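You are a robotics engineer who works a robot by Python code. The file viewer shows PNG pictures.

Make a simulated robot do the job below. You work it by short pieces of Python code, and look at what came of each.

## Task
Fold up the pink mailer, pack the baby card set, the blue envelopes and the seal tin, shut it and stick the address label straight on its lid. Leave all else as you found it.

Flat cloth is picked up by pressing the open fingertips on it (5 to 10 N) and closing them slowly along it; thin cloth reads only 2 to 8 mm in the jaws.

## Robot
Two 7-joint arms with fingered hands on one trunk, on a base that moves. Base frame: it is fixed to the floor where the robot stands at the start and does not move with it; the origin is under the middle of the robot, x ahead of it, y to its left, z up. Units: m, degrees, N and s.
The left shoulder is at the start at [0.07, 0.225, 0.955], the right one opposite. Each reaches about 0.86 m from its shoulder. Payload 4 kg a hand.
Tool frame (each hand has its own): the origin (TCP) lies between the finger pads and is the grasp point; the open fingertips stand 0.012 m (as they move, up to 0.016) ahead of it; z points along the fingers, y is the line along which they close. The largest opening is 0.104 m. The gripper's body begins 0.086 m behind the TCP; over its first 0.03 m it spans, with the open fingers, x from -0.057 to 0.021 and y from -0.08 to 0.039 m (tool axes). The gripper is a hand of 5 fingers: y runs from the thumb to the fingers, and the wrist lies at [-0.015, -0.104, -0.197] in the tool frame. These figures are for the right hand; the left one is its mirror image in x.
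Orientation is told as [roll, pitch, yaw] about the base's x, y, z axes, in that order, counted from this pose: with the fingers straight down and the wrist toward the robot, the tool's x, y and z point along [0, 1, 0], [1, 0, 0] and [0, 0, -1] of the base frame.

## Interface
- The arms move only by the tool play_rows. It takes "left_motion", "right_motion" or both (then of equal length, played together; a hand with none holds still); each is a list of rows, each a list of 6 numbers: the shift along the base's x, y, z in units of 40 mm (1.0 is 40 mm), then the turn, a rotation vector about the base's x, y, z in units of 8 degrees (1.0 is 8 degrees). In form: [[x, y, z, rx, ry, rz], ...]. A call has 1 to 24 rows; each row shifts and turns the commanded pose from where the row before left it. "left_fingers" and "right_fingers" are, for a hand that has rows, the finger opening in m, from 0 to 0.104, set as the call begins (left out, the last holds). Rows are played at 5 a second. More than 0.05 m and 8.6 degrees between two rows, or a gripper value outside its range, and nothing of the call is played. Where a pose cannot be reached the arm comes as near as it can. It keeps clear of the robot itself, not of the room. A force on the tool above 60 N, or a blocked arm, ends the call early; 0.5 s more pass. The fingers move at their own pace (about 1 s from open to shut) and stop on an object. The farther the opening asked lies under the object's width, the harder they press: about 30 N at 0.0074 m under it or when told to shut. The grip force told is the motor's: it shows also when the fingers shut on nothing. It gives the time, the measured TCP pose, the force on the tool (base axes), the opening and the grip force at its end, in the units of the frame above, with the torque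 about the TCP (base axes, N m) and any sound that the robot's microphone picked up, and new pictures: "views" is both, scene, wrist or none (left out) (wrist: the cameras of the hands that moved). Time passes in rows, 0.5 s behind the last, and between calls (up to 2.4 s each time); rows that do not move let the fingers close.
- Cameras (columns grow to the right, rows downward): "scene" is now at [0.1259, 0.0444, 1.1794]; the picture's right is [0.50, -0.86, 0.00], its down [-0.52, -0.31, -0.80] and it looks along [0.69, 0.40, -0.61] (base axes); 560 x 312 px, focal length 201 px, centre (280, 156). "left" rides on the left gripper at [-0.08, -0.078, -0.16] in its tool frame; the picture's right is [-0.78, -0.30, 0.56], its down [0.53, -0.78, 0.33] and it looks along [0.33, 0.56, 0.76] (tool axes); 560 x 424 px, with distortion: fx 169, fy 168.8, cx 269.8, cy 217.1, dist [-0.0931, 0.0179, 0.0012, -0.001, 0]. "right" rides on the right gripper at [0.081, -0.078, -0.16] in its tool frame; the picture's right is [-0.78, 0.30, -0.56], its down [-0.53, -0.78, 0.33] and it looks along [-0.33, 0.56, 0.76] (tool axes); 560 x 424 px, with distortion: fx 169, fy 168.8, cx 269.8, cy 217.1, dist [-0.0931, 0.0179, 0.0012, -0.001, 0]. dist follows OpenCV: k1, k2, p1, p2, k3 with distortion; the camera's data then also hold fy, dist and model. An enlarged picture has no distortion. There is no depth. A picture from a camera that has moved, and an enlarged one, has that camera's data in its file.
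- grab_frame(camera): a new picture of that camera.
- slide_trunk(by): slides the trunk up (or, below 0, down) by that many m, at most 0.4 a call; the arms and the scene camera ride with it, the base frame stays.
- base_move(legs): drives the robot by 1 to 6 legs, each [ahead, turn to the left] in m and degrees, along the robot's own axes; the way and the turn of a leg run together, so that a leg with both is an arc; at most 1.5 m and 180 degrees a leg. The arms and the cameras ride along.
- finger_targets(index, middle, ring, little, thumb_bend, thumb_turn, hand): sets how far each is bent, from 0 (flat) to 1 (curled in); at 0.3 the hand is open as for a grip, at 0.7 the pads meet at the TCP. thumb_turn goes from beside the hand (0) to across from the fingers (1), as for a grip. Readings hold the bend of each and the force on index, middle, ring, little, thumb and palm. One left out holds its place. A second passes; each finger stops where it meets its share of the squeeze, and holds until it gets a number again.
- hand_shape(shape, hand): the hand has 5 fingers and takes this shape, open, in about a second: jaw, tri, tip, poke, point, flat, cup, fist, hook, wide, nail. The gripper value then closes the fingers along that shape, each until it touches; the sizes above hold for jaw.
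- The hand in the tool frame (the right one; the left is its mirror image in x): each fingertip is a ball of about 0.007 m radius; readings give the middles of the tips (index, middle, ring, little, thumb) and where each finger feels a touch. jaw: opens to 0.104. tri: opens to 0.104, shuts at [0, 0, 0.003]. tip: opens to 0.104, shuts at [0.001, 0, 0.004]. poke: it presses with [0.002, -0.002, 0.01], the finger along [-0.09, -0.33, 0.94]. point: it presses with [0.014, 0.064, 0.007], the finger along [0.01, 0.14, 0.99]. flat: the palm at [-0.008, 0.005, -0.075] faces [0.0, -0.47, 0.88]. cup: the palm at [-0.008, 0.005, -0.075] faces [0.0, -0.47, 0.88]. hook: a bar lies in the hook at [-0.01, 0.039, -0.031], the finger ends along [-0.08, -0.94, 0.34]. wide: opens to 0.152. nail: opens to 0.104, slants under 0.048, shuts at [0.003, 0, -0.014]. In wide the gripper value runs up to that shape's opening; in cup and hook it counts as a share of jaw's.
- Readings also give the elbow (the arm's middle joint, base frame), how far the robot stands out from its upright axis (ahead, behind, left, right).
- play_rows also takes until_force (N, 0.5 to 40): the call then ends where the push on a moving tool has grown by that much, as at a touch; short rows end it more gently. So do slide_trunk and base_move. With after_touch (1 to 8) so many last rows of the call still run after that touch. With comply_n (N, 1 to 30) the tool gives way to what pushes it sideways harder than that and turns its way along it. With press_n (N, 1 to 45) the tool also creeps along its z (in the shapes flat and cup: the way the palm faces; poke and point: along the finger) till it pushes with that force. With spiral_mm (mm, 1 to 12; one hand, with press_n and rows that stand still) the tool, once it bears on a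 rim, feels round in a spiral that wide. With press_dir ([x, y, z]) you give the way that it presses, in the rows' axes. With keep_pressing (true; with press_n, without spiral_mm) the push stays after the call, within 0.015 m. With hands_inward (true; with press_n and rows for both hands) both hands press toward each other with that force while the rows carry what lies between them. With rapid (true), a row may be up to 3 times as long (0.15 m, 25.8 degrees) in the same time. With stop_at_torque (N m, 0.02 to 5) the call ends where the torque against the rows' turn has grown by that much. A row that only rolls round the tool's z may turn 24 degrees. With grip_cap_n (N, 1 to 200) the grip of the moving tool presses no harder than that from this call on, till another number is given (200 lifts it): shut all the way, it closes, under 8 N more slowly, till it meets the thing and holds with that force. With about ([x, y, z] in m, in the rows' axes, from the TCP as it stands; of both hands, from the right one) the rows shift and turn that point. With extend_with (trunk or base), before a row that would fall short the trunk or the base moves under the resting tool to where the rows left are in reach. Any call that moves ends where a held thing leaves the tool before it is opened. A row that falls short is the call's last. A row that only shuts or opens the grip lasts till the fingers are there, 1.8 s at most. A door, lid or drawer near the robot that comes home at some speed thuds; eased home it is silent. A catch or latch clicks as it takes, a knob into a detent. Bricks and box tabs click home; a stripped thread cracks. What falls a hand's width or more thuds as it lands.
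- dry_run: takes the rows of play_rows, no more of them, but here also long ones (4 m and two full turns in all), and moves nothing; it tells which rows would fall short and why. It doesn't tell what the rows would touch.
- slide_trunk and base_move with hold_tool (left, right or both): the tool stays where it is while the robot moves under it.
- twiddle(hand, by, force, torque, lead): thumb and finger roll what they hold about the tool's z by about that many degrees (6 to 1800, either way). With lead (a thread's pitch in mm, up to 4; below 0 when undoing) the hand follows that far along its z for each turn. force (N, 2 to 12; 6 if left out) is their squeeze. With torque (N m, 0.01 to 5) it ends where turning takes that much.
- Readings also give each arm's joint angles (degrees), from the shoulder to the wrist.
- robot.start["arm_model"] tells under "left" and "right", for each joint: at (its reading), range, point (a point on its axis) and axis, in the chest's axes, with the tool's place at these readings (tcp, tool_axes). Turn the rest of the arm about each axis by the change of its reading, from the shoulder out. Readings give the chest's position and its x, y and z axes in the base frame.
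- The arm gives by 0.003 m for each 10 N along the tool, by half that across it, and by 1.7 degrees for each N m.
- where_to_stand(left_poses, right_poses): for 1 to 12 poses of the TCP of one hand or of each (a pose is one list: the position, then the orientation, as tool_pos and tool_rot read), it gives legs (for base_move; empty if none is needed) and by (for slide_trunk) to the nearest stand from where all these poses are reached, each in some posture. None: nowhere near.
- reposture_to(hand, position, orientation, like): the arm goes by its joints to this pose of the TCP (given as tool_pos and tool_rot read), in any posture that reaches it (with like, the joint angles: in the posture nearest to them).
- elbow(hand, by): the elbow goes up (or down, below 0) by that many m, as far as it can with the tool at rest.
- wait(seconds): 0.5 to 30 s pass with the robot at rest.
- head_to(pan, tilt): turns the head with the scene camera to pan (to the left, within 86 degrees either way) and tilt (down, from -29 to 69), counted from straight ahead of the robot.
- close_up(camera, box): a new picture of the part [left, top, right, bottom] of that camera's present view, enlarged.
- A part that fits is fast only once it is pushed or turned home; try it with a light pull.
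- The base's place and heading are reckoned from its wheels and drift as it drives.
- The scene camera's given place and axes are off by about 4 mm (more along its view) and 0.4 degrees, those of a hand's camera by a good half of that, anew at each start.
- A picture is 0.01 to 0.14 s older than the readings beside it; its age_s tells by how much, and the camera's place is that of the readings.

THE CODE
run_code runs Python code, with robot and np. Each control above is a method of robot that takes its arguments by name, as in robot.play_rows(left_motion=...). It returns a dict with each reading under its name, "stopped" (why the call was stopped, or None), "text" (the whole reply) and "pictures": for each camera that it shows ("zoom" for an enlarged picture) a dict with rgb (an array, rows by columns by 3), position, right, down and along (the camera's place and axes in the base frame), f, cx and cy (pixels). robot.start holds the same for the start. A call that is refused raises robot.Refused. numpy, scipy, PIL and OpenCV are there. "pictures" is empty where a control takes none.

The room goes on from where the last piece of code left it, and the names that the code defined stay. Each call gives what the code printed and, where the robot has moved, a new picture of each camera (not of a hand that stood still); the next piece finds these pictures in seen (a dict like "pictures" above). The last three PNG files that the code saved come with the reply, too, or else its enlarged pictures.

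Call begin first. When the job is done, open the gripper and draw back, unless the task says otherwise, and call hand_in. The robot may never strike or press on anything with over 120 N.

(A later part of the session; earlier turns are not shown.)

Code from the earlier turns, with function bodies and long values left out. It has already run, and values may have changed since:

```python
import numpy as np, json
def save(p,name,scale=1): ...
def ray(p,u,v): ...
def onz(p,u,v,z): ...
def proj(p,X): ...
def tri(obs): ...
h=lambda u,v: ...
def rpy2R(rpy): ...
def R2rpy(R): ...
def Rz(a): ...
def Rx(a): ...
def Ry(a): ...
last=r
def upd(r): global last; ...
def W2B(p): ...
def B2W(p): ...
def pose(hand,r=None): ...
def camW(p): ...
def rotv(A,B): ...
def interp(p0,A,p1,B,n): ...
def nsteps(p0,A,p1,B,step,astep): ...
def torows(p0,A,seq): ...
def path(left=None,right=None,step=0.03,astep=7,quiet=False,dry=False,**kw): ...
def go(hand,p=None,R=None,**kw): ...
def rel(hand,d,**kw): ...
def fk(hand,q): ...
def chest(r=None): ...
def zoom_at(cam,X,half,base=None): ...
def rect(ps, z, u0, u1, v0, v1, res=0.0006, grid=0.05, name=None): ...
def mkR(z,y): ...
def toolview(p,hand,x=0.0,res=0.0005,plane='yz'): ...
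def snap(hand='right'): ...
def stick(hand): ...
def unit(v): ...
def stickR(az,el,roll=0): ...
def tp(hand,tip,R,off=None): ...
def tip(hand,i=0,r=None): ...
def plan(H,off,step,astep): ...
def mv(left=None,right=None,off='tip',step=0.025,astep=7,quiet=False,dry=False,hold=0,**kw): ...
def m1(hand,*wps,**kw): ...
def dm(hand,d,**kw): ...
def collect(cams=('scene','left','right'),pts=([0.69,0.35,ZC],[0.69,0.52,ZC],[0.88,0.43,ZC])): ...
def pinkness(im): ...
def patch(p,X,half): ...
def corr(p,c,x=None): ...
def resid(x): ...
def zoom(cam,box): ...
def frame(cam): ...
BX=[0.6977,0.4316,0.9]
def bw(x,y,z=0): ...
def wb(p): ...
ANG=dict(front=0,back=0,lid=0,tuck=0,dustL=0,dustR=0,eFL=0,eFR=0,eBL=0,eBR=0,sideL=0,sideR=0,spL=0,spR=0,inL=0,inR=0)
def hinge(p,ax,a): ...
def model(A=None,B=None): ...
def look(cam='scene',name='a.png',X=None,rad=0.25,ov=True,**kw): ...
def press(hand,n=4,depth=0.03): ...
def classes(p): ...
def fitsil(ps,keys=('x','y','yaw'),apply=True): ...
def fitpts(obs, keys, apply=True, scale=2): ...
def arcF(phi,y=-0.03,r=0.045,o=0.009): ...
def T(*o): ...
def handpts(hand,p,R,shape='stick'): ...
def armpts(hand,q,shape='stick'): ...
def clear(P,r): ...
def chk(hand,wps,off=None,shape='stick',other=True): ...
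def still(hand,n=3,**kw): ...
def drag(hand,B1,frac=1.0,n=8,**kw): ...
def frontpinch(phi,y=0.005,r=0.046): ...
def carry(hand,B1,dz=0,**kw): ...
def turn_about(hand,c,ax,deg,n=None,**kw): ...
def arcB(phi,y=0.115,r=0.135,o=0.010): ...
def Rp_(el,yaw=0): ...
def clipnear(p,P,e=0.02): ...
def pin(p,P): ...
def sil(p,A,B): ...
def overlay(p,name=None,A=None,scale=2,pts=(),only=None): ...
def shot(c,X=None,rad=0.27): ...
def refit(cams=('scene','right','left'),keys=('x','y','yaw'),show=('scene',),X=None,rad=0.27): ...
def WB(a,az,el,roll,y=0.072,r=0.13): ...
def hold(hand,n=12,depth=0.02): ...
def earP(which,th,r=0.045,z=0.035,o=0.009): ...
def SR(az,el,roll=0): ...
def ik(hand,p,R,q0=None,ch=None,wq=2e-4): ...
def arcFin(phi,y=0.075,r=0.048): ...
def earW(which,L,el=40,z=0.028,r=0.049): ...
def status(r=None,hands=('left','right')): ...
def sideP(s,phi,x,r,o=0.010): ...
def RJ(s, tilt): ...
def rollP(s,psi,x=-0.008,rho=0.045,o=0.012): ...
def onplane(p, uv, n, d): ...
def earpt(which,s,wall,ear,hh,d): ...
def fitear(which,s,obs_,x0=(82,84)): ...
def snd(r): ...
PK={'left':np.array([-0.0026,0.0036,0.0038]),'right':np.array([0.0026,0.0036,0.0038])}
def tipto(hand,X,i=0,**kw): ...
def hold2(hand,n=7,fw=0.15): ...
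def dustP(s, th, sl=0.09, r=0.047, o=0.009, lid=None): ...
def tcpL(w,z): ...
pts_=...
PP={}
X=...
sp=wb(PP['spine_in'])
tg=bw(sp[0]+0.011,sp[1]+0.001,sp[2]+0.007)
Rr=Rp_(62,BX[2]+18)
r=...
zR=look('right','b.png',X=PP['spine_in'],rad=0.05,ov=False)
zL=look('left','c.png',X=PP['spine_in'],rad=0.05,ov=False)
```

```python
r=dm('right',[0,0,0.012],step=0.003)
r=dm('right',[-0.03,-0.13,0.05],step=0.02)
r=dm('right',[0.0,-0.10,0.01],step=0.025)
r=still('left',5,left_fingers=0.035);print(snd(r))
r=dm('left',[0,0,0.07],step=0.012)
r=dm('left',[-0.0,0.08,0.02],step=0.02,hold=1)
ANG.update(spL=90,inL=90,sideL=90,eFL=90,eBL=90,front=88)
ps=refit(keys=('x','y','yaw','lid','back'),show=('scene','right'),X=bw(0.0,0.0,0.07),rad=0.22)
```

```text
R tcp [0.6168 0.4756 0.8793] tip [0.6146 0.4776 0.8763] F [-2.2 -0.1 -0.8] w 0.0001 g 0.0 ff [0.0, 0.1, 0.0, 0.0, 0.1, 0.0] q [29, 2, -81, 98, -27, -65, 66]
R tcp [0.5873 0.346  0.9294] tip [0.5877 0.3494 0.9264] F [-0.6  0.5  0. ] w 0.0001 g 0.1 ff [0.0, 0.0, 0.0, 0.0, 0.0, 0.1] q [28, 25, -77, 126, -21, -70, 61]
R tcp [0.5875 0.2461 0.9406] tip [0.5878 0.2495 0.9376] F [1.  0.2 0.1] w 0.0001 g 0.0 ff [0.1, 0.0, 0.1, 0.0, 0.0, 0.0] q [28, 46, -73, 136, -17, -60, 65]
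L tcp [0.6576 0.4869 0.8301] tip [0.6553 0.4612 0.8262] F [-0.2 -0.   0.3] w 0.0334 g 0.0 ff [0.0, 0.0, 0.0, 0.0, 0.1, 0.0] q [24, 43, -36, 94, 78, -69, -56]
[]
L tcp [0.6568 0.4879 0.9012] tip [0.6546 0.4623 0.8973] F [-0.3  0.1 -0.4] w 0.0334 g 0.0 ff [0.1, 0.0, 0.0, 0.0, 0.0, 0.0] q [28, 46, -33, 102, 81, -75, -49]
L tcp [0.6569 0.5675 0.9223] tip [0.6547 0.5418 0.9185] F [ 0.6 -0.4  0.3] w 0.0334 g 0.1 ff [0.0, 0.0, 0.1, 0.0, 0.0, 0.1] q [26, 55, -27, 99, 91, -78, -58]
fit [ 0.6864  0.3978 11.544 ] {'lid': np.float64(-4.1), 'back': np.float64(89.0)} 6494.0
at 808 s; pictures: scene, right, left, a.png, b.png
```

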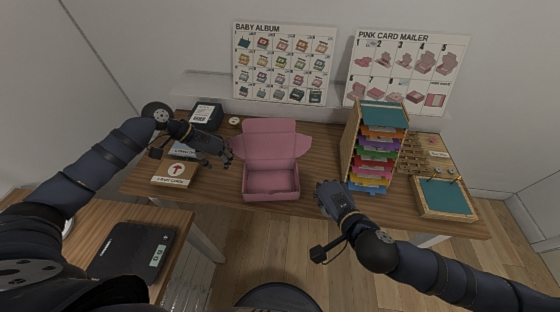

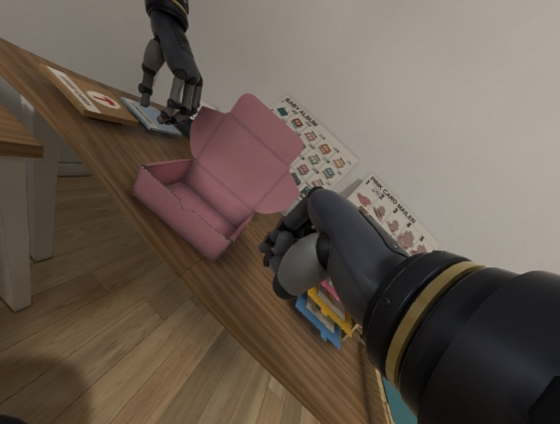

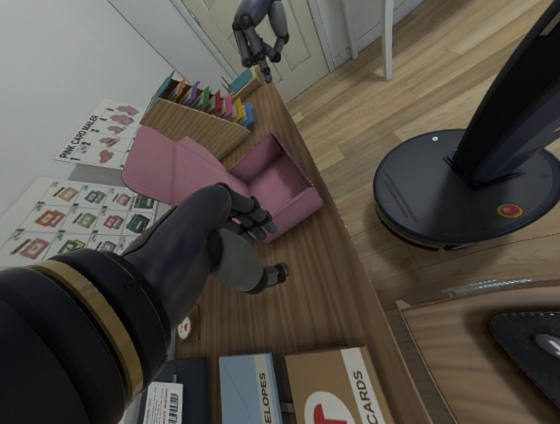

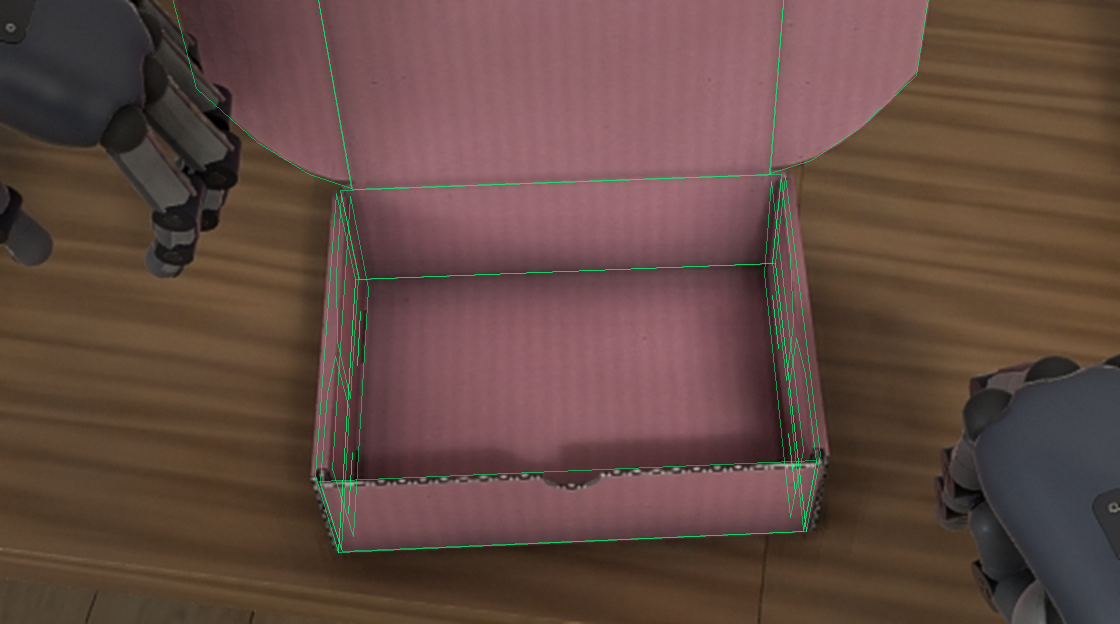

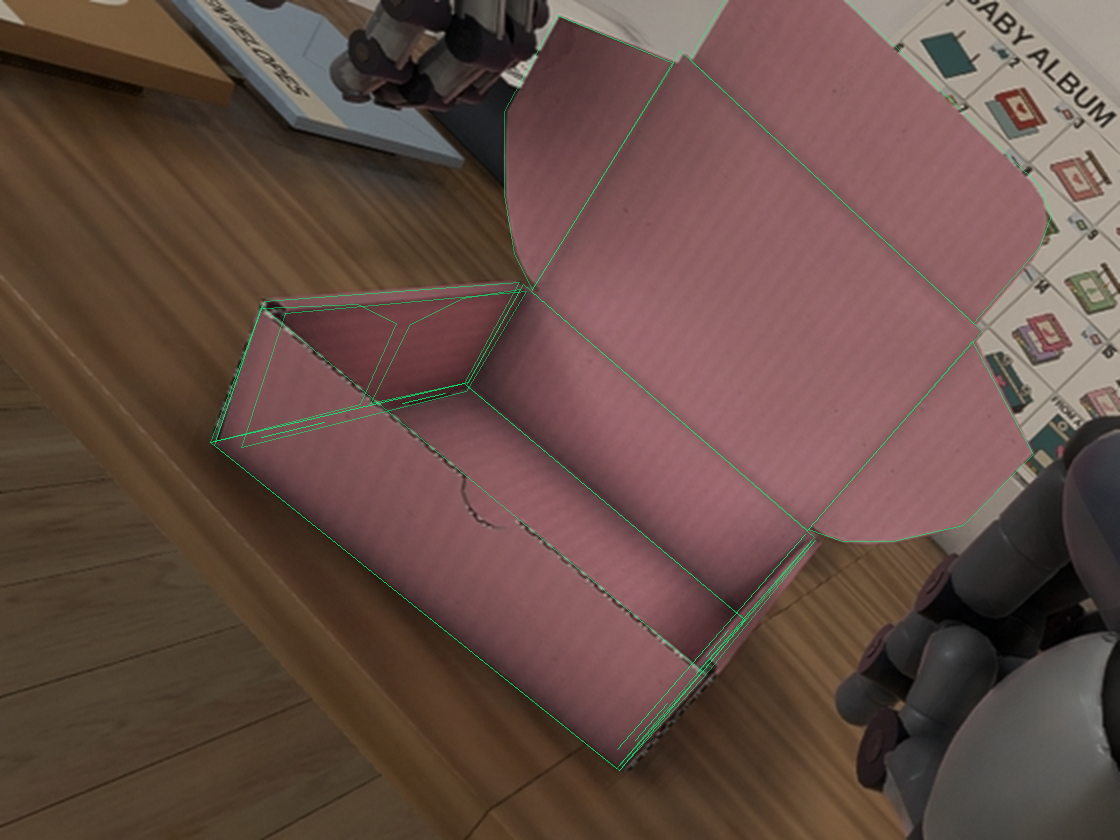

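```python
def elb(hand='left'): return B2W(last[hand+'_elbow']).round(3)
p,R=pose('left')
for yaw_,pp in ((-55,(0.64,0.60,0.95)),(-30,(0.64,0.62,0.96)),(-5,(0.64,0.63,0.96))):
    r=m1('left',(np.array(pp),Rp_(75,yaw_)),off='tcp',step=0.02,hold=1,left_fingers=0.09);print(elb())
r=upd(robot.elbow(hand='left',by=-0.1));print(elb())
X=np.array([0.75,0.75,0.82])
zS=look('scene','a.png',X=X,rad=0.22,ov=False)
zL=look('left','b.png',X=X,rad=0.2,ov=False)
zR=look('right','c.png',X=X,rad=0.17,ov=False)
```

```text
L tcp [0.6423 0.5985 0.9492] tip [0.6673 0.5534 0.9577] F [ 0.2  0.3 -0.3] w 0.0923 g 0.1 ff [0.1, 0.0, 0.0, 0.0, 0.1, 0.0] q [-6, 66, -2, 110, 101, -49, -48]
[0.269 0.826 1.122]
L tcp [0.6383 0.6206 0.96  ] tip [0.6801 0.5904 0.9689] F [-0.3 -0.6  0.4] w 0.0923 g 0.1 ff [0.1, 0.0, 0.0, 0.0, 0.1, 0.0] q [-27, 69, 13, 122, 70, -35, -6]
  near left {'lamp': (0.036, 5)}
[0.23  0.832 1.145]
L tcp [0.6396 0.6299 0.9588] tip [0.6902 0.62   0.9675] F [ 0.5 -0.5  0.6] w 0.0923 g 0.1 ff [0.0, 0.0, 0.0, 0.0, 0.0, 0.0] q [-20, 52, 11, 131, 33, -56, 27]
[0.213 0.793 1.062]
[0.22  0.679 0.968]
at 813 s; pictures: scene, left, a.png, b.png, c.png
```

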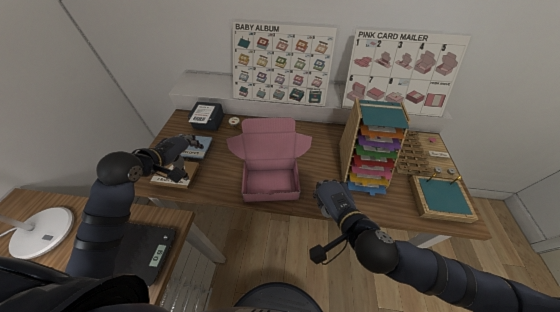

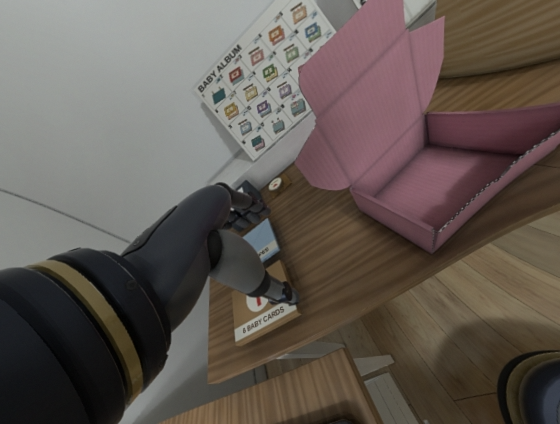

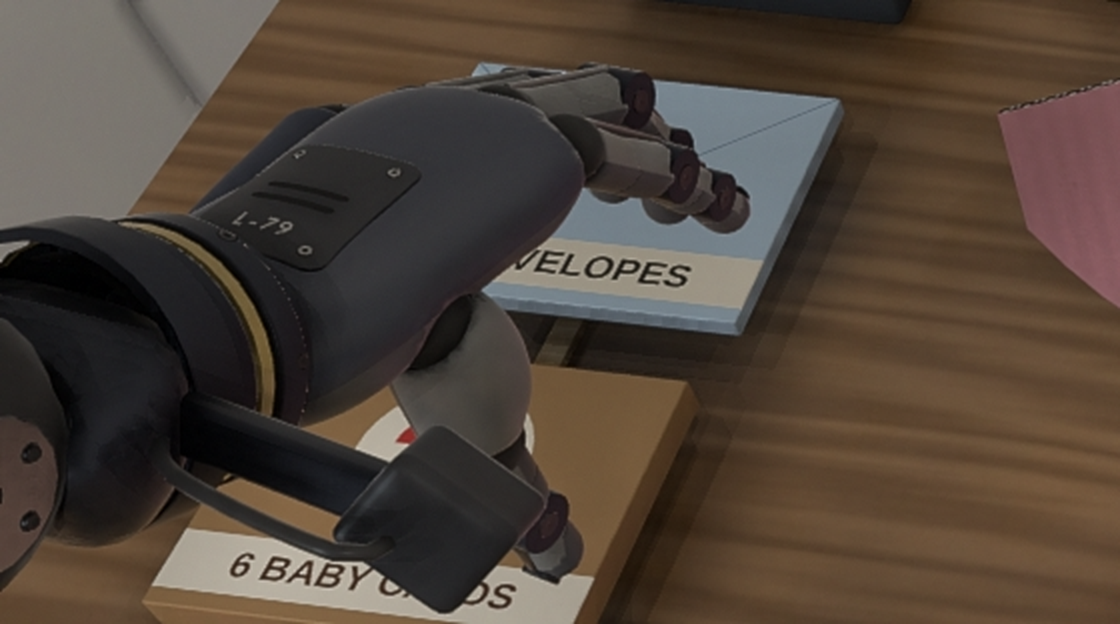

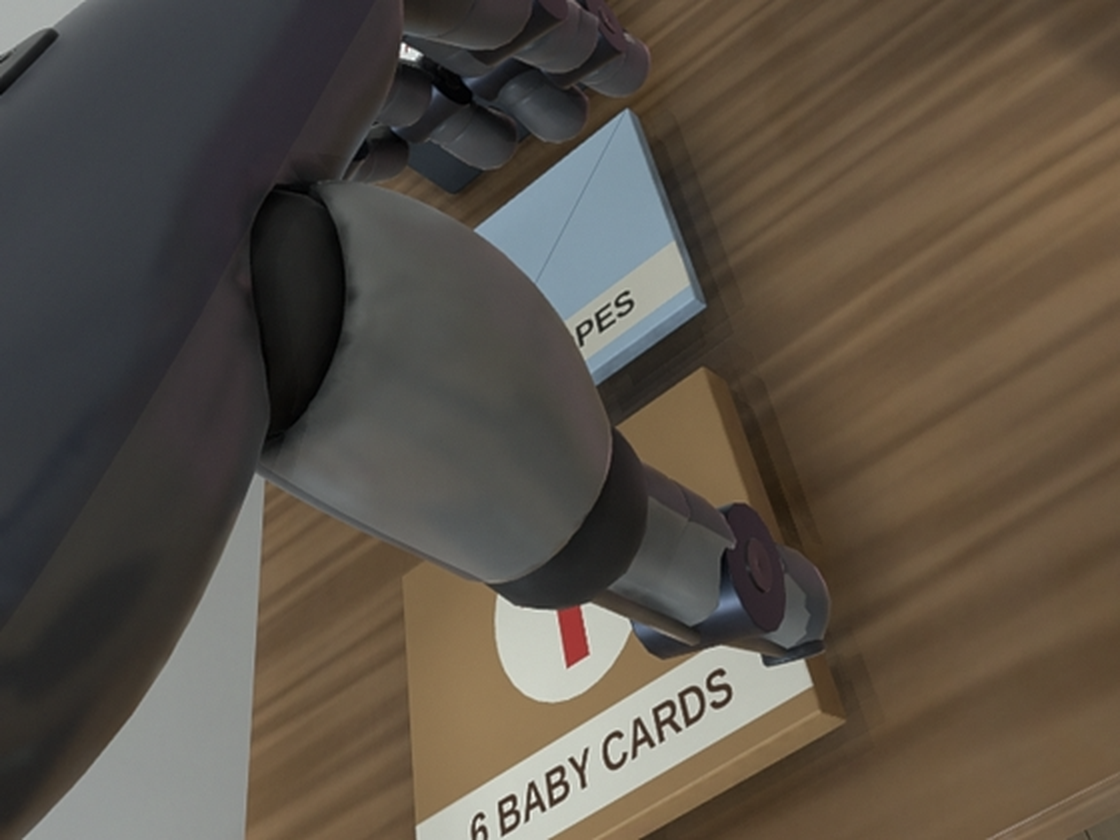

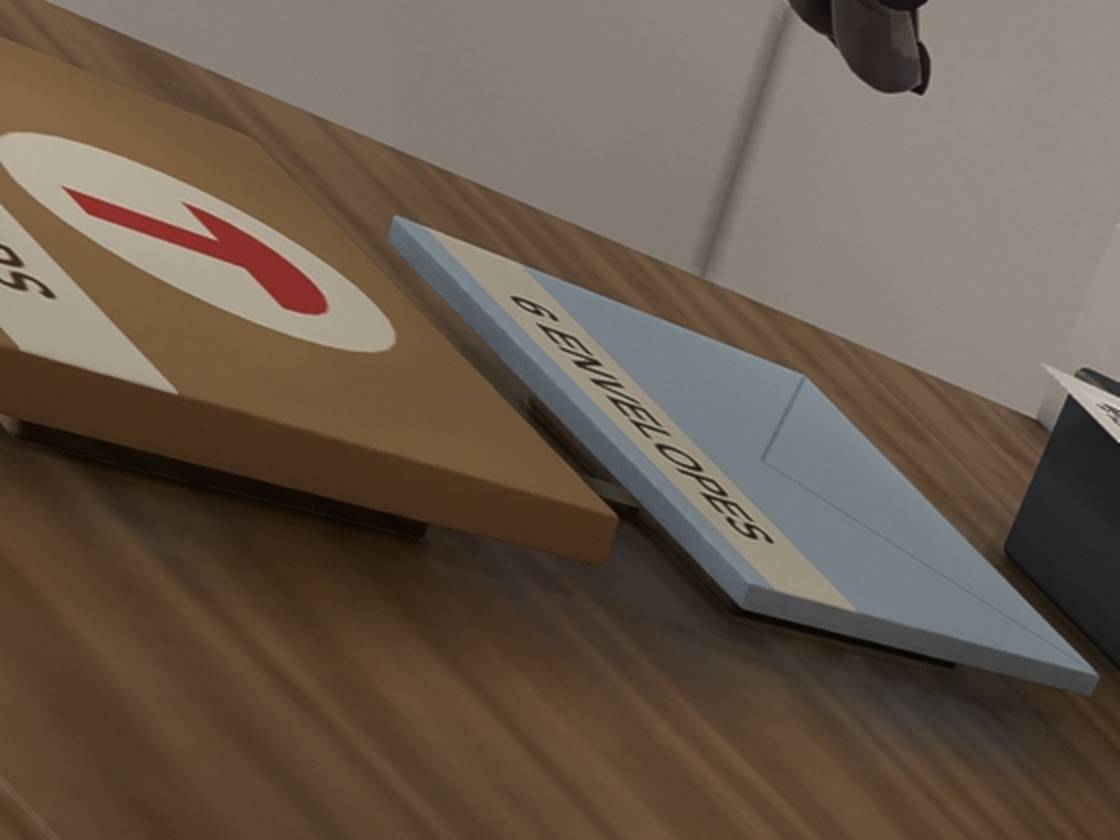

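```python
r=m1('left',(np.array([0.60,0.50,0.97]),Rp_(65,35)),off='tcp',step=0.02,hold=2);print(elb())
X=np.array([0.735,0.755,0.82])
zS=look('scene','a.png',X=X,rad=0.24,ov=False)
zL=look('left','b.png',X=X,rad=0.2,ov=False)
zR=look('right','c.png',X=np.array([0.72,0.74,0.82]),rad=0.24,ov=False)
```

```text
L tcp [0.6012 0.5009 0.9686] tip [0.6446 0.5245 0.9859] F [-0.1 -0.3 -0.1] w 0.0923 g 0.0 ff [0.0, 0.1, 0.1, 0.1, 0.1, 0.0] q [-10, 3, -28, 138, -54, -88, 45]
[0.22  0.535 0.93 ]
at 815 s; pictures: scene, left, a.png, b.png, c.png
```

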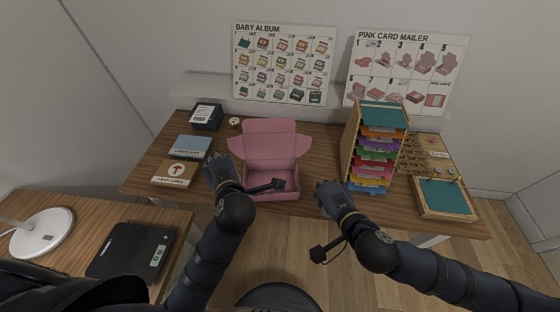

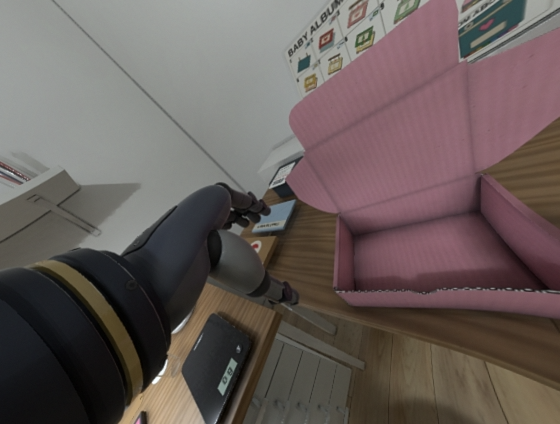

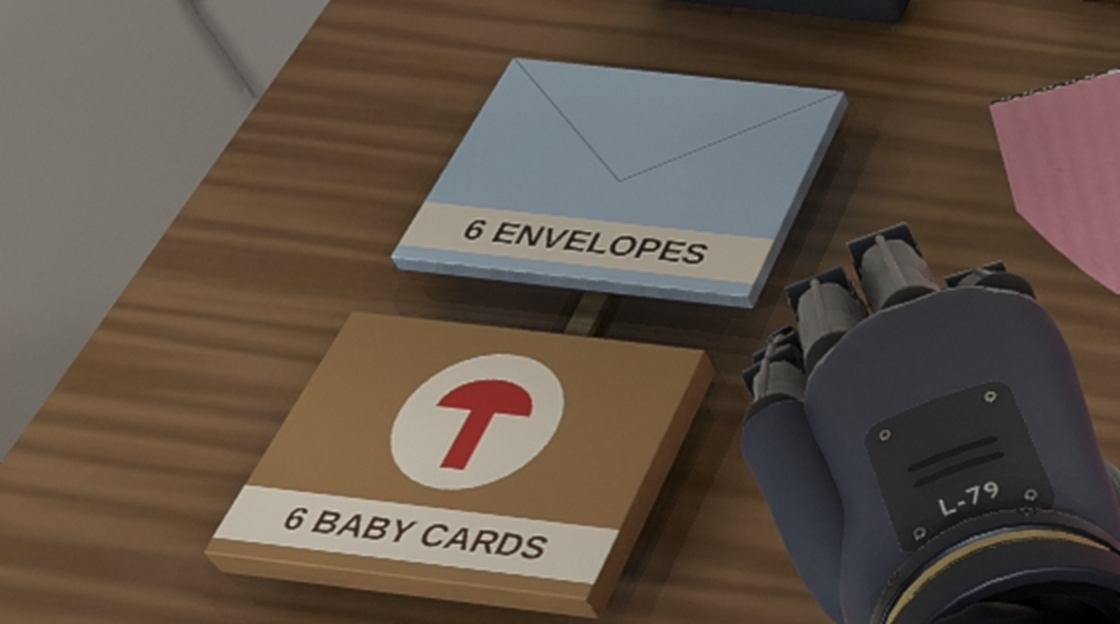

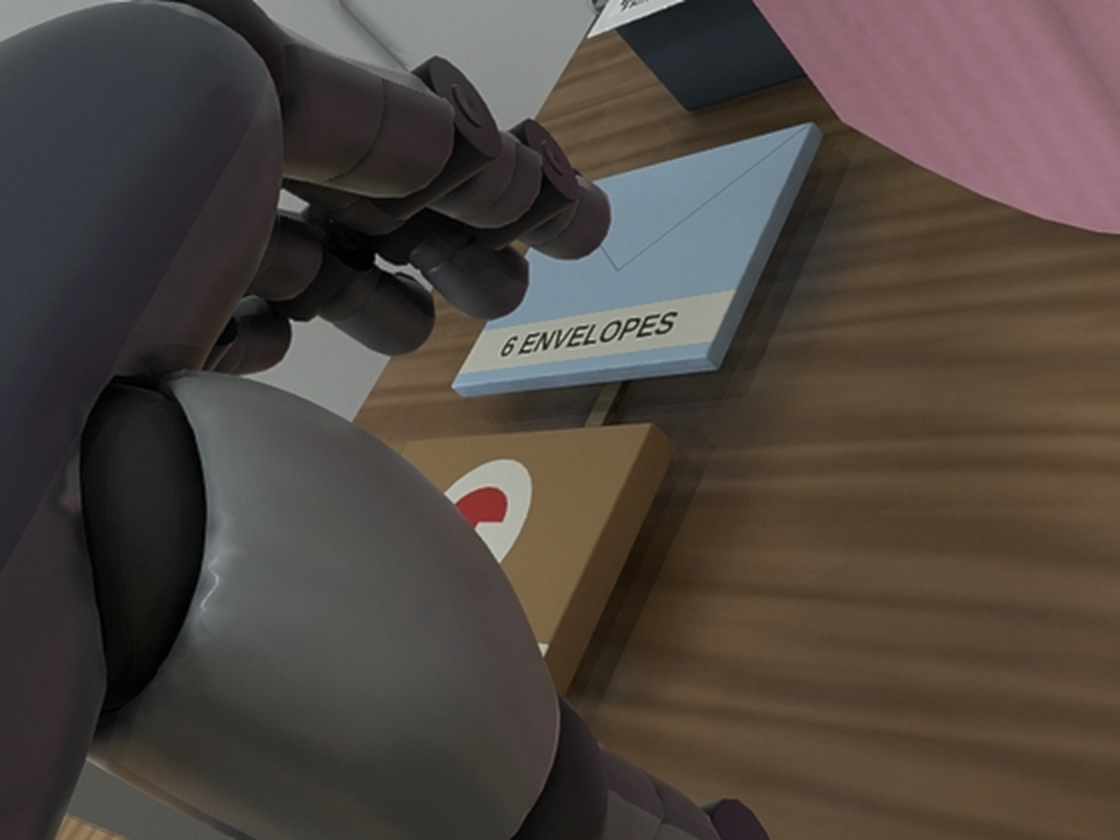

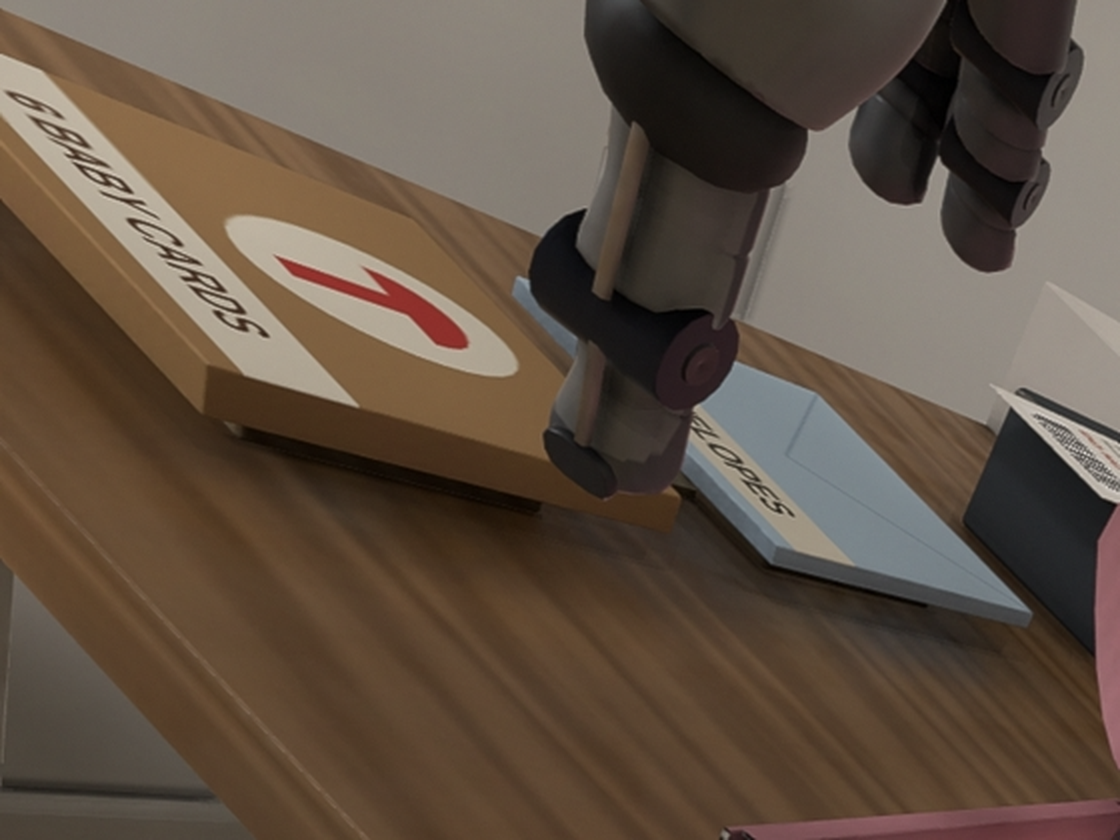

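```python
O={'c_fr_top':((zS,588,602),(zR,208,365)),'c_fr_bot':((zS,596,618),(zR,203,413)),'c_br_top':((zS,706,351),(zL,655,423),(zR,679,490)),'c_br_bot':((zS,715,374),(zL,677,449),(zR,670,530)),'c_bl_top':((zS,352,312),(zR,410,216)),
'e_fr_top':((zS,747,297),(zL,707,355),(zR,777,546)),'e_fr_bot':((zS,752,308),(zL,716,370),(zR,772,565)),'e_br_top':((zS,844,91),(zL,813,122),(zR,1032,612)),'e_br_bot':((zS,848,102),(zL,823,136),(zR,1027,627)),'e_fl_top':((zS,392,257),(zL,452,385),(zR,517,278)),'e_bl_top':((zS,514,58),(zR,816,392))}
G={}
for k,o in O.items():
    X,e=T(*o);G[k]=X;print(k,X,np.round(e,4))
zc=(G['c_fr_top'][2]+G['c_br_top'][2])/2
print([onz(zS,*h(*uv),zc).round(4) for uv in [(205,551),(588,602),(706,351),(352,312)]])
ze=(G['e_fr_top'][2]+G['e_br_top'][2])/2
print([onz(zS,*h(*uv),ze).round(4) for uv in [(392,257),(747,297),(844,91),(514,58)]])
print('riser',[onz(zR,*h(*uv),0.80).round(4) for uv in [(240,437),(540,513),(928,606),(770,568)]],[onz(zS,*h(*uv),0.80).round(4) for uv in [(595,336),(613,297)]])
```

```text
c_fr_top [0.6128 0.6849 0.8323] [0.0003 0.0003]
c_fr_bot [0.6142 0.6878 0.8182] [0.0005 0.0005]
c_br_top [0.7192 0.686  0.835 ] [0.0002 0.0013 0.0012]
c_br_bot [0.719  0.6867 0.821 ] [0.0007 0.0004 0.0003]
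c_bl_top [0.7165 0.827  0.8334] [0.0002 0.0002]
e_fr_top [0.7525 0.6863 0.8262] [0.0005 0.001  0.0005]
e_fr_bot [0.7521 0.6864 0.8193] [0.0003 0.0009 0.0006]
e_br_top [0.8611 0.6876 0.8277] [0.0005 0.0003 0.0008]
e_br_bot [0.8617 0.688  0.8202] [0.0006 0.0003 0.0003]
e_fl_top [0.7497 0.8317 0.8263] [0.0005 0.0012 0.0008]
e_bl_top [0.8576 0.8325 0.8278] [0.0005 0.0005]
[array([0.6104, 0.8244, 0.8336]), array([0.6118, 0.6841, 0.8336]), array([0.7198, 0.6868, 0.8336]), array([0.7165, 0.8268, 0.8336])]
[array([0.7488, 0.8306, 0.827 ]), array([0.7514, 0.6856, 0.827 ]), array([0.8623, 0.6878, 0.827 ]), array([0.8589, 0.8331, 0.827 ])]
riser [array([0.6342, 0.7152, 0.8   ]), array([0.7028, 0.7161, 0.8   ]), array([0.846 , 0.7225, 0.8   ]), array([0.7776, 0.7195, 0.8   ])] [array([0.7421, 0.7535, 0.8   ]), array([0.7618, 0.7548, 0.8   ])]
at 815 s; pictures: none, as the robot has not moved
```

```python
CARD=dict(c=np.array([0.6646,0.7555,0.8265]),yaw=1.0,size=(0.106,0.140,0.014))
ENV=dict(c=np.array([0.8053,0.7593,0.8233]),yaw=1.2,size=(0.110,0.145,0.007))
r=upd(robot.hand_shape(shape='wide',hand='left'));r=upd(robot.wait(seconds=0.5))
print(r['left_bend'],r['left_gripper_width'],r['left_fingertips'])
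for w in (0.145,0.138):
    r=still('left',5,left_fingers=w);print(r['left_bend'],r['left_fingertips'])
p,R=pose('left')
zR=look('right','a.png',X=p-R[:,2]*0.04,rad=0.14,ov=False)
def RW(yaw,tilt=0):
    c,s_=np.cos(np.radians(tilt)),np.sin(np.radians(tilt));return Rz(yaw)@mkR([0,-s_,-c],[0,-c,s_])
for du,dz in ((0,0),(0.12,0),(0.12,-0.1),(0.16,-0.1)):
    print('stand',du,dz)
    for nm,pp,RR in (('card',CARD['c']+[-0.012,0,-0.012],RW(1)),('env',ENV['c']+[-0.012,0,-0.012],RW(1)),('env up',ENV['c']+[-0.012,0,0.07],RW(1)),('box',bw(0,0,0.0),RW(BX[2]))):
        q,e,ea=ik('left',pp-[du,0,dz],RR,q0=[20,45,-25,90,90,-75,-60]);print('  ',nm,q.round().astype(int).tolist(),round(e,4),round(ea,1))
```

```text
[0.14, 0.16, 0.13, 0.0, 0.0, 1.0] 0.1517 [[-0.0062, 0.0825, -0.0151], [0.012, 0.0825, -0.0123], [0.0273, 0.0843, -0.0174], [0.0463, 0.0768, -0.0386], [0.0001, -0.0843, -0.0147]]
L tcp [0.6015 0.5007 0.9687] tip [0.6603 0.5347 1.0119] F [-0.1 -0.1  0.1] w 0.145 g 0.1 ff [0.0, 0.1, 0.0, 0.0, 0.0, 0.0] q [-10, 3, -28, 138, -54, -88, 45]
[0.17, 0.18, 0.16, 0.03, 0.0, 1.0] [[-0.0055, 0.0796, -0.0107], [0.0117, 0.0796, -0.011], [0.0278, 0.0801, -0.0139], [0.0448, 0.0743, -0.0348], [0.0001, -0.0798, -0.0108]]
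L tcp [0.6015 0.5007 0.9687] tip [0.6586 0.5321 1.0078] F [ 0.1  0.  -0. ] w 0.1377 g 0.0 ff [0.0, 0.0, 0.0, 0.0, 0.0, 0.0] q [-10, 3, -28, 138, -54, -88, 45]
[0.2, 0.21, 0.18, 0.12, 0.0, 1.0] [[-0.0067, 0.0753, -0.0082], [0.011, 0.0765, -0.0071], [0.0264, 0.0771, -0.011], [0.0429, 0.0706, -0.0286], [0.0004, -0.0773, -0.009]]
stand 0 0
   card [27, 52, -23, 56, 93, -88, -106] 0.0 0.0
   env [63, 38, -77, 15, 121, -78, -121] 0.0238 7.5
   env up [70, 39, -69, 15, 111, -89, -117] 0.0123 3.9
   box [28, 28, -40, 86, 66, -67, -50] 0.0 0.0
stand 0.12 0
   card [-12, 64, -3, 83, 104, -78, -103] 0.0 0.0
   env [33, 49, -25, 48, 91, -90, -109] 0.0 0.0
   env up [33, 55, -22, 61, 94, -95, -99] 0.0 0.0
   box [9, 35, -35, 110, 57, -66, -41] 0.0 0.0
stand 0.12 -0.1
   card [-14, 57, 22, 94, 96, -99, -91] 0.0 0.0
   env [34, 57, -21, 63, 95, -97, -97] 0.0 0.0
   env up [39, 60, -18, 68, 97, -104, -89] 0.0 0.0
   box [16, 38, -33, 123, 62, -77, -29] 0.0 0.0
stand 0.16 -0.1
   card [-23, 52, 33, 100, 94, -103, -91] 0.0 0.0
   env [21, 62, -15, 73, 100, -93, -94] 0.0 0.0
   env up [26, 67, -13, 78, 104, -100, -87] 0.0 0.0
   box [9, 39, -30, 130, 58, -78, -27] 0.0 0.0
at 821 s; pictures: scene, left, a.png
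```

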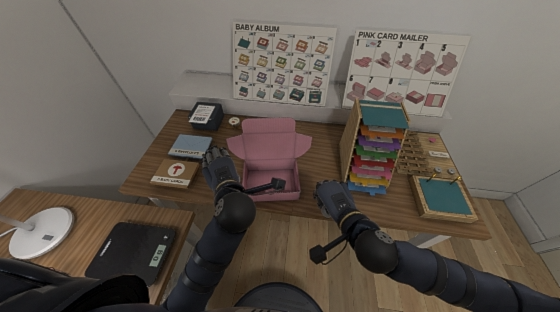

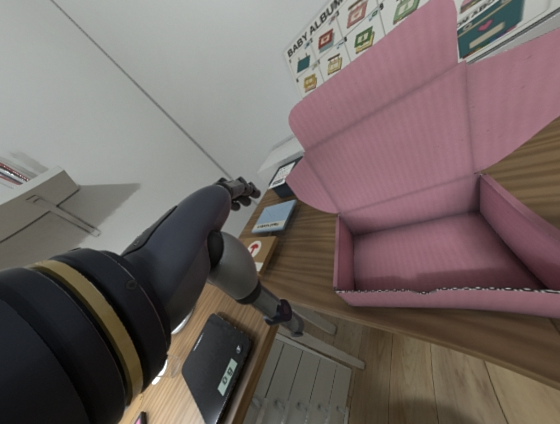

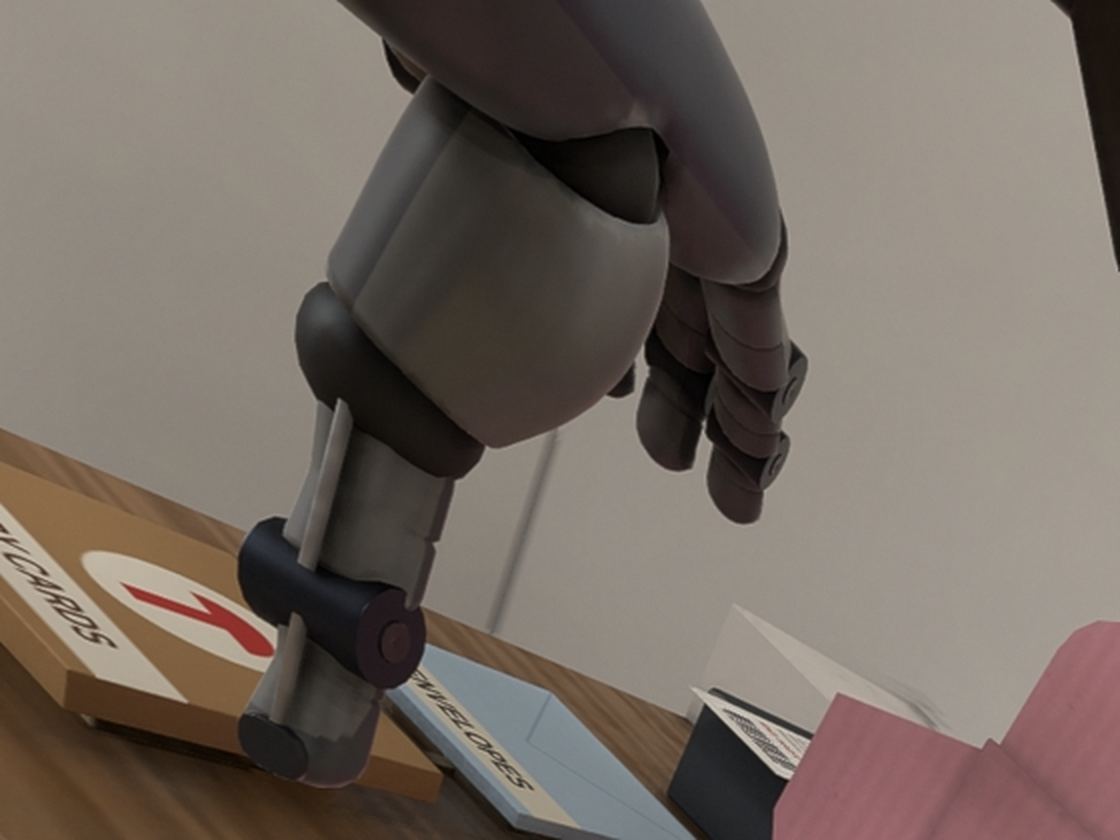

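```python
Rr=Rp_(62,35)
chk('right',[(np.array([0.56,0.12,0.96]),Rr),(np.array([0.52,0.05,0.97]),Rr)],off=np.zeros(3),shape='x')
r=m1('right',(np.array([0.56,0.12,0.96]),Rr),(np.array([0.52,0.05,0.97]),Rr),off='tcp',step=0.025);print(elb('right'))
r=m1('left',(np.array([0.60,0.60,0.97]),Rp_(70,15)),(np.array([0.62,0.70,0.96]),Rp_(75,0)),off='tcp',step=0.025);print(elb())
r=upd(robot.head_to(pan=20,tilt=58))
save(frame('scene'),'a.png',2)
```

```text
[0.56 0.12 0.96] [16, 80, -59, 141, -19, -26, 78] err 0.000 0.0 {} other 0.194
[0.52 0.05 0.97] [20, 100, -72, 141, -69, -21, 131] err 0.000 0.0 {} other 0.261
R tcp [0.5197 0.0507 0.9688] tip [0.5195 0.0542 0.9658] F [ 0.7  0.5 -0.6] w 0.0001 g 0.1 ff [0.1, 0.0, 0.0, 0.0, 0.0, 0.1] q [16, 100, -69, 141, -69, -22, 131]
[ 0.234 -0.256  1.296]
L tcp [0.6028 0.5506 0.9684] tip [0.6658 0.5726 1.0049] F [ 0.5 -0.1  0. ] w 0.1377 g 0.0 ff [0.0, 0.1, 0.0, 0.1, 0.0, 0.0] q [-12, 16, -15, 144, -30, -84, 41]
  >> None ['left hand out of reach, approached as far as the arm can: row 3 (row 3: joint 4 at its end (1 is at the shoulder); short by 0.025 m and 5.0 degrees)']
Traceback (most recent call last):
  File "code157", line 4, in <module>
    r=m1('left',(np.array([0.60,0.60,0.97]),Rp_(70,15)),(np.array([0.62,0.70,0.96]),Rp_(75,0)),off='tcp',step=0.025);print(elb())
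  File "code20", line 36, in m1
    def m1(hand,*wps,**kw): return mv(**{hand:[w if isinstance(w,tuple) else (w,None) for w in wps]},**kw)
                                   ~~^^^^^^^^^^^^^^^^^^^^^^^^^^^^^^^^^^^^^^^^^^^^^^^^^^^^^^^^^^^^^^^^^^^^^
  File "code20", line 34, in mv
    if bad: raise RuntimeError('out of reach')
            ^^^^^^^^^^^^^^^^^^^^^^^^^^^^^^^^^^
RuntimeError: out of reach
at 824 s; pictures: scene, right, left
```

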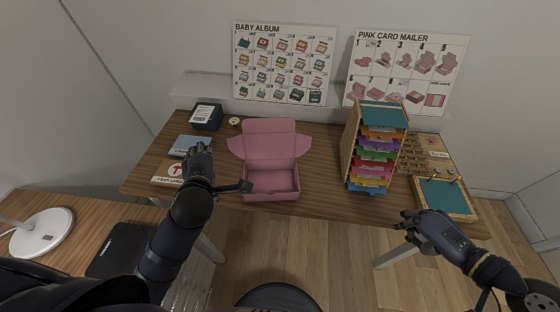

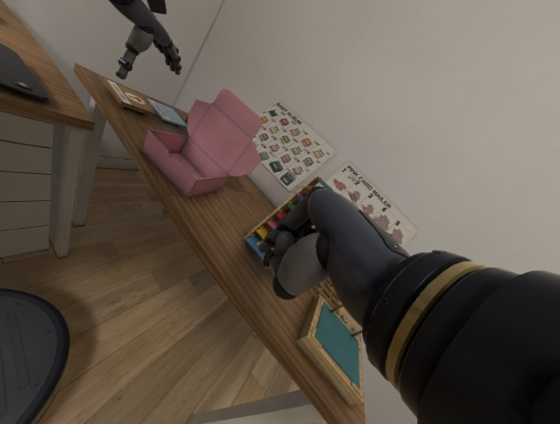

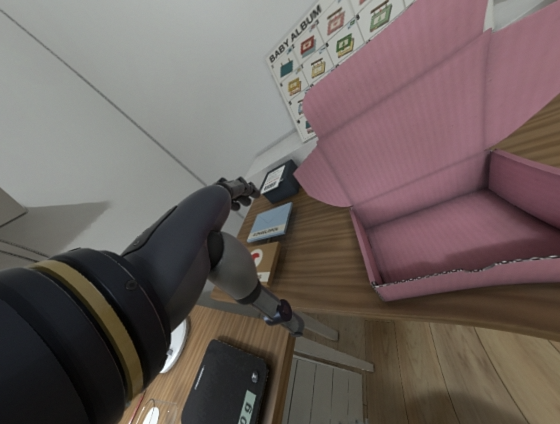

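```python
r=m1('left',(np.array([0.64,0.62,0.945]),Rp_(75,10)),(np.array([0.67,0.70,0.94]),Rp_(80,0)),off='tcp',step=0.02);print(elb())
r=upd(robot.elbow(hand='right',by=-0.2));status(r,['right']);print(elb('right'))
r=upd(robot.base_move(legs=[[0.12,0]]));status(r);print(r['robot x, y, heading'],chest()[0],elb(),elb('right'))
r=upd(robot.head_to(pan=20,tilt=58))
ps=refit(keys=('x','y','yaw'),show=('scene',),X=bw(0.0,0.0,0.07),rad=0.22)
```

```text
L tcp [0.6693 0.7003 0.9398] tip [0.7422 0.6939 0.9607] F [ 0.1  0.3 -0.7] w 0.1377 g 0.0 ff [0.0, 0.1, 0.0, 0.0, 0.1, 0.0] q [-12, 48, 14, 118, 40, -61, 16]
[0.237 0.773 1.042]
R tcp [0.5194 0.0508 0.9689] tip [0.5192 0.0542 0.9659] F [-1.   0.8  0.1] w 0.0001 g 0.0 ff [0.0, 0.0, 0.0, 0.0, 0.0, 0.0] q [104, 108, -145, 141, -5, -7, 60]
  >> None ['right hand out of reach, approached as far as the arm can: row 1']
[ 0.153 -0.242  1.221]
L tcp [0.7912 0.6968 0.9383] tip [0.8641 0.6903 0.959 ] F [-0.1  0.5 -0.7] w 0.1377 g 0.1 ff [0.1, 0.0, 0.1, 0.0, 0.0, 0.0] q [-12, 49, 14, 118, 40, -61, 16]
R tcp [0.6417 0.0457 0.9693] tip [0.6415 0.0492 0.9663] F [0.2 0.3 0.4] w 0.0001 g 0.1 ff [0.0, 0.0, 0.0, 0.0, 0.0, 0.0] q [104, 108, -145, 141, -5, -7, 60]
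[0.4192, 0.0588, -38.4] [0.3029 0.2971 1.2578] [0.357 0.768 1.044] [ 0.271 -0.245  1.219]
fit [ 0.6864  0.3978 11.5524] {} 3054.0
at 833 s; pictures: scene, right, left, a.png
```

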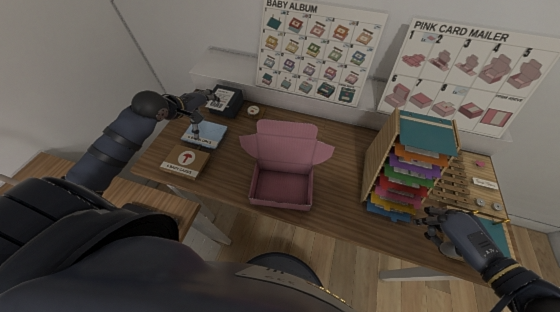

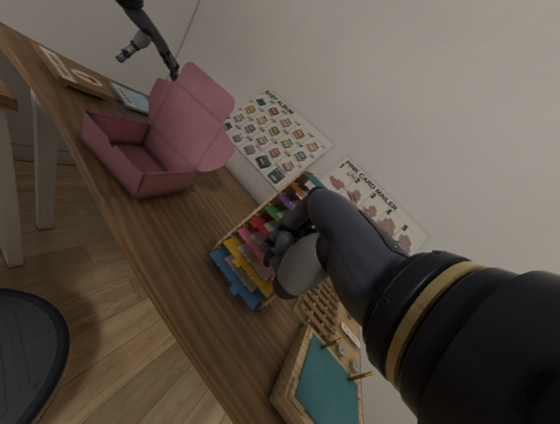

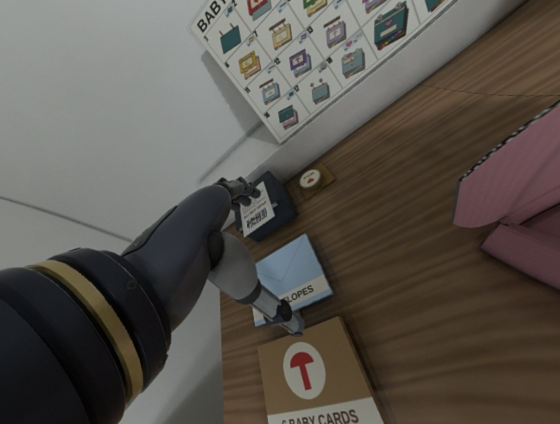

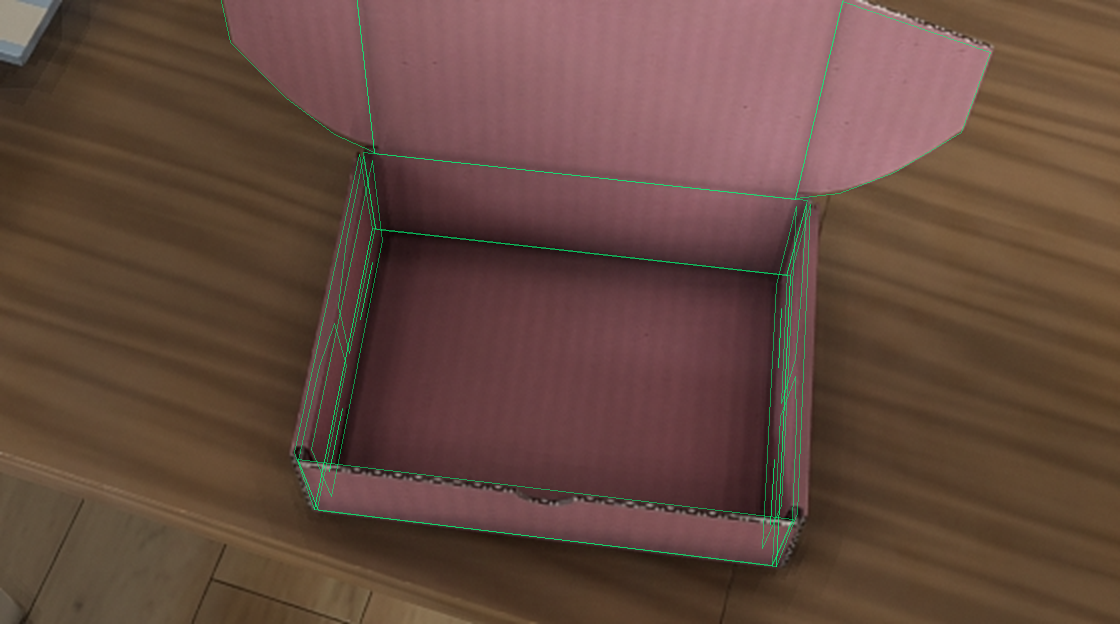

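```python
for yaw_,pp in ((-30,(0.76,0.72,0.93)),(-60,(0.71,0.74,0.92))):
    r=m1('left',(np.array(pp),Rp_(86,yaw_)),off='tcp',step=0.02,left_fingers=0.152);print(elb())
pc=CARD['c']+Rz(CARD['yaw'])@np.array([-0.011,0,0])
r=m1('left',(np.array([pc[0],pc[1],0.87]),RW(CARD['yaw'])),off='tcp',step=0.015,hold=3);print(elb())
print([tip('left',i).round(4) for i in range(5)])
zS=look('scene','a.png',X=CARD['c']+[0,0,0.02],rad=0.17,ov=False)
zL=look('left','b.png',X=CARD['c']+[0,0,0.01],rad=0.14,ov=False)
zR=look('right','c.png',X=CARD['c']+[0,0,0.02],rad=0.17,ov=False)
```

```text
L tcp [0.7628 0.7187 0.9311] tip [0.8301 0.6717 0.9507] F [-0.2  0.1 -0.3] w 0.1515 g 0.0 ff [0.1, 0.0, 0.1, 0.0, 0.0, 0.1] q [-18, 62, 17, 105, 81, -57, -28]
[0.358 0.812 1.108]
L tcp [0.709  0.7417 0.9184] tip [0.7438 0.6673 0.9379] F [ 1. -0.  1.] w 0.1515 g 0.1 ff [0.1, 0.0, 0.2, 0.1, 0.0, 0.1] q [-19, 62, 21, 95, 101, -74, -68]
[0.353 0.817 1.109]
L tcp [0.6519 0.755  0.8719] tip [0.6468 0.6718 0.8854] F [ 0.  -0.3  0.2] w 0.1515 g 0.1 ff [0.0, 0.1, 0.0, 0.0, 0.1, 0.0] q [-18, 63, 12, 89, 102, -86, -97]
[0.359 0.816 1.114]
[array([0.6468, 0.6718, 0.8854]), array([0.6643, 0.672 , 0.8851]), array([0.6807, 0.671 , 0.8891]), array([0.6988, 0.6808, 0.9063]), array([0.6499, 0.8391, 0.8873])]
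at 838 s; pictures: scene, left, a.png, b.png, c.png
```

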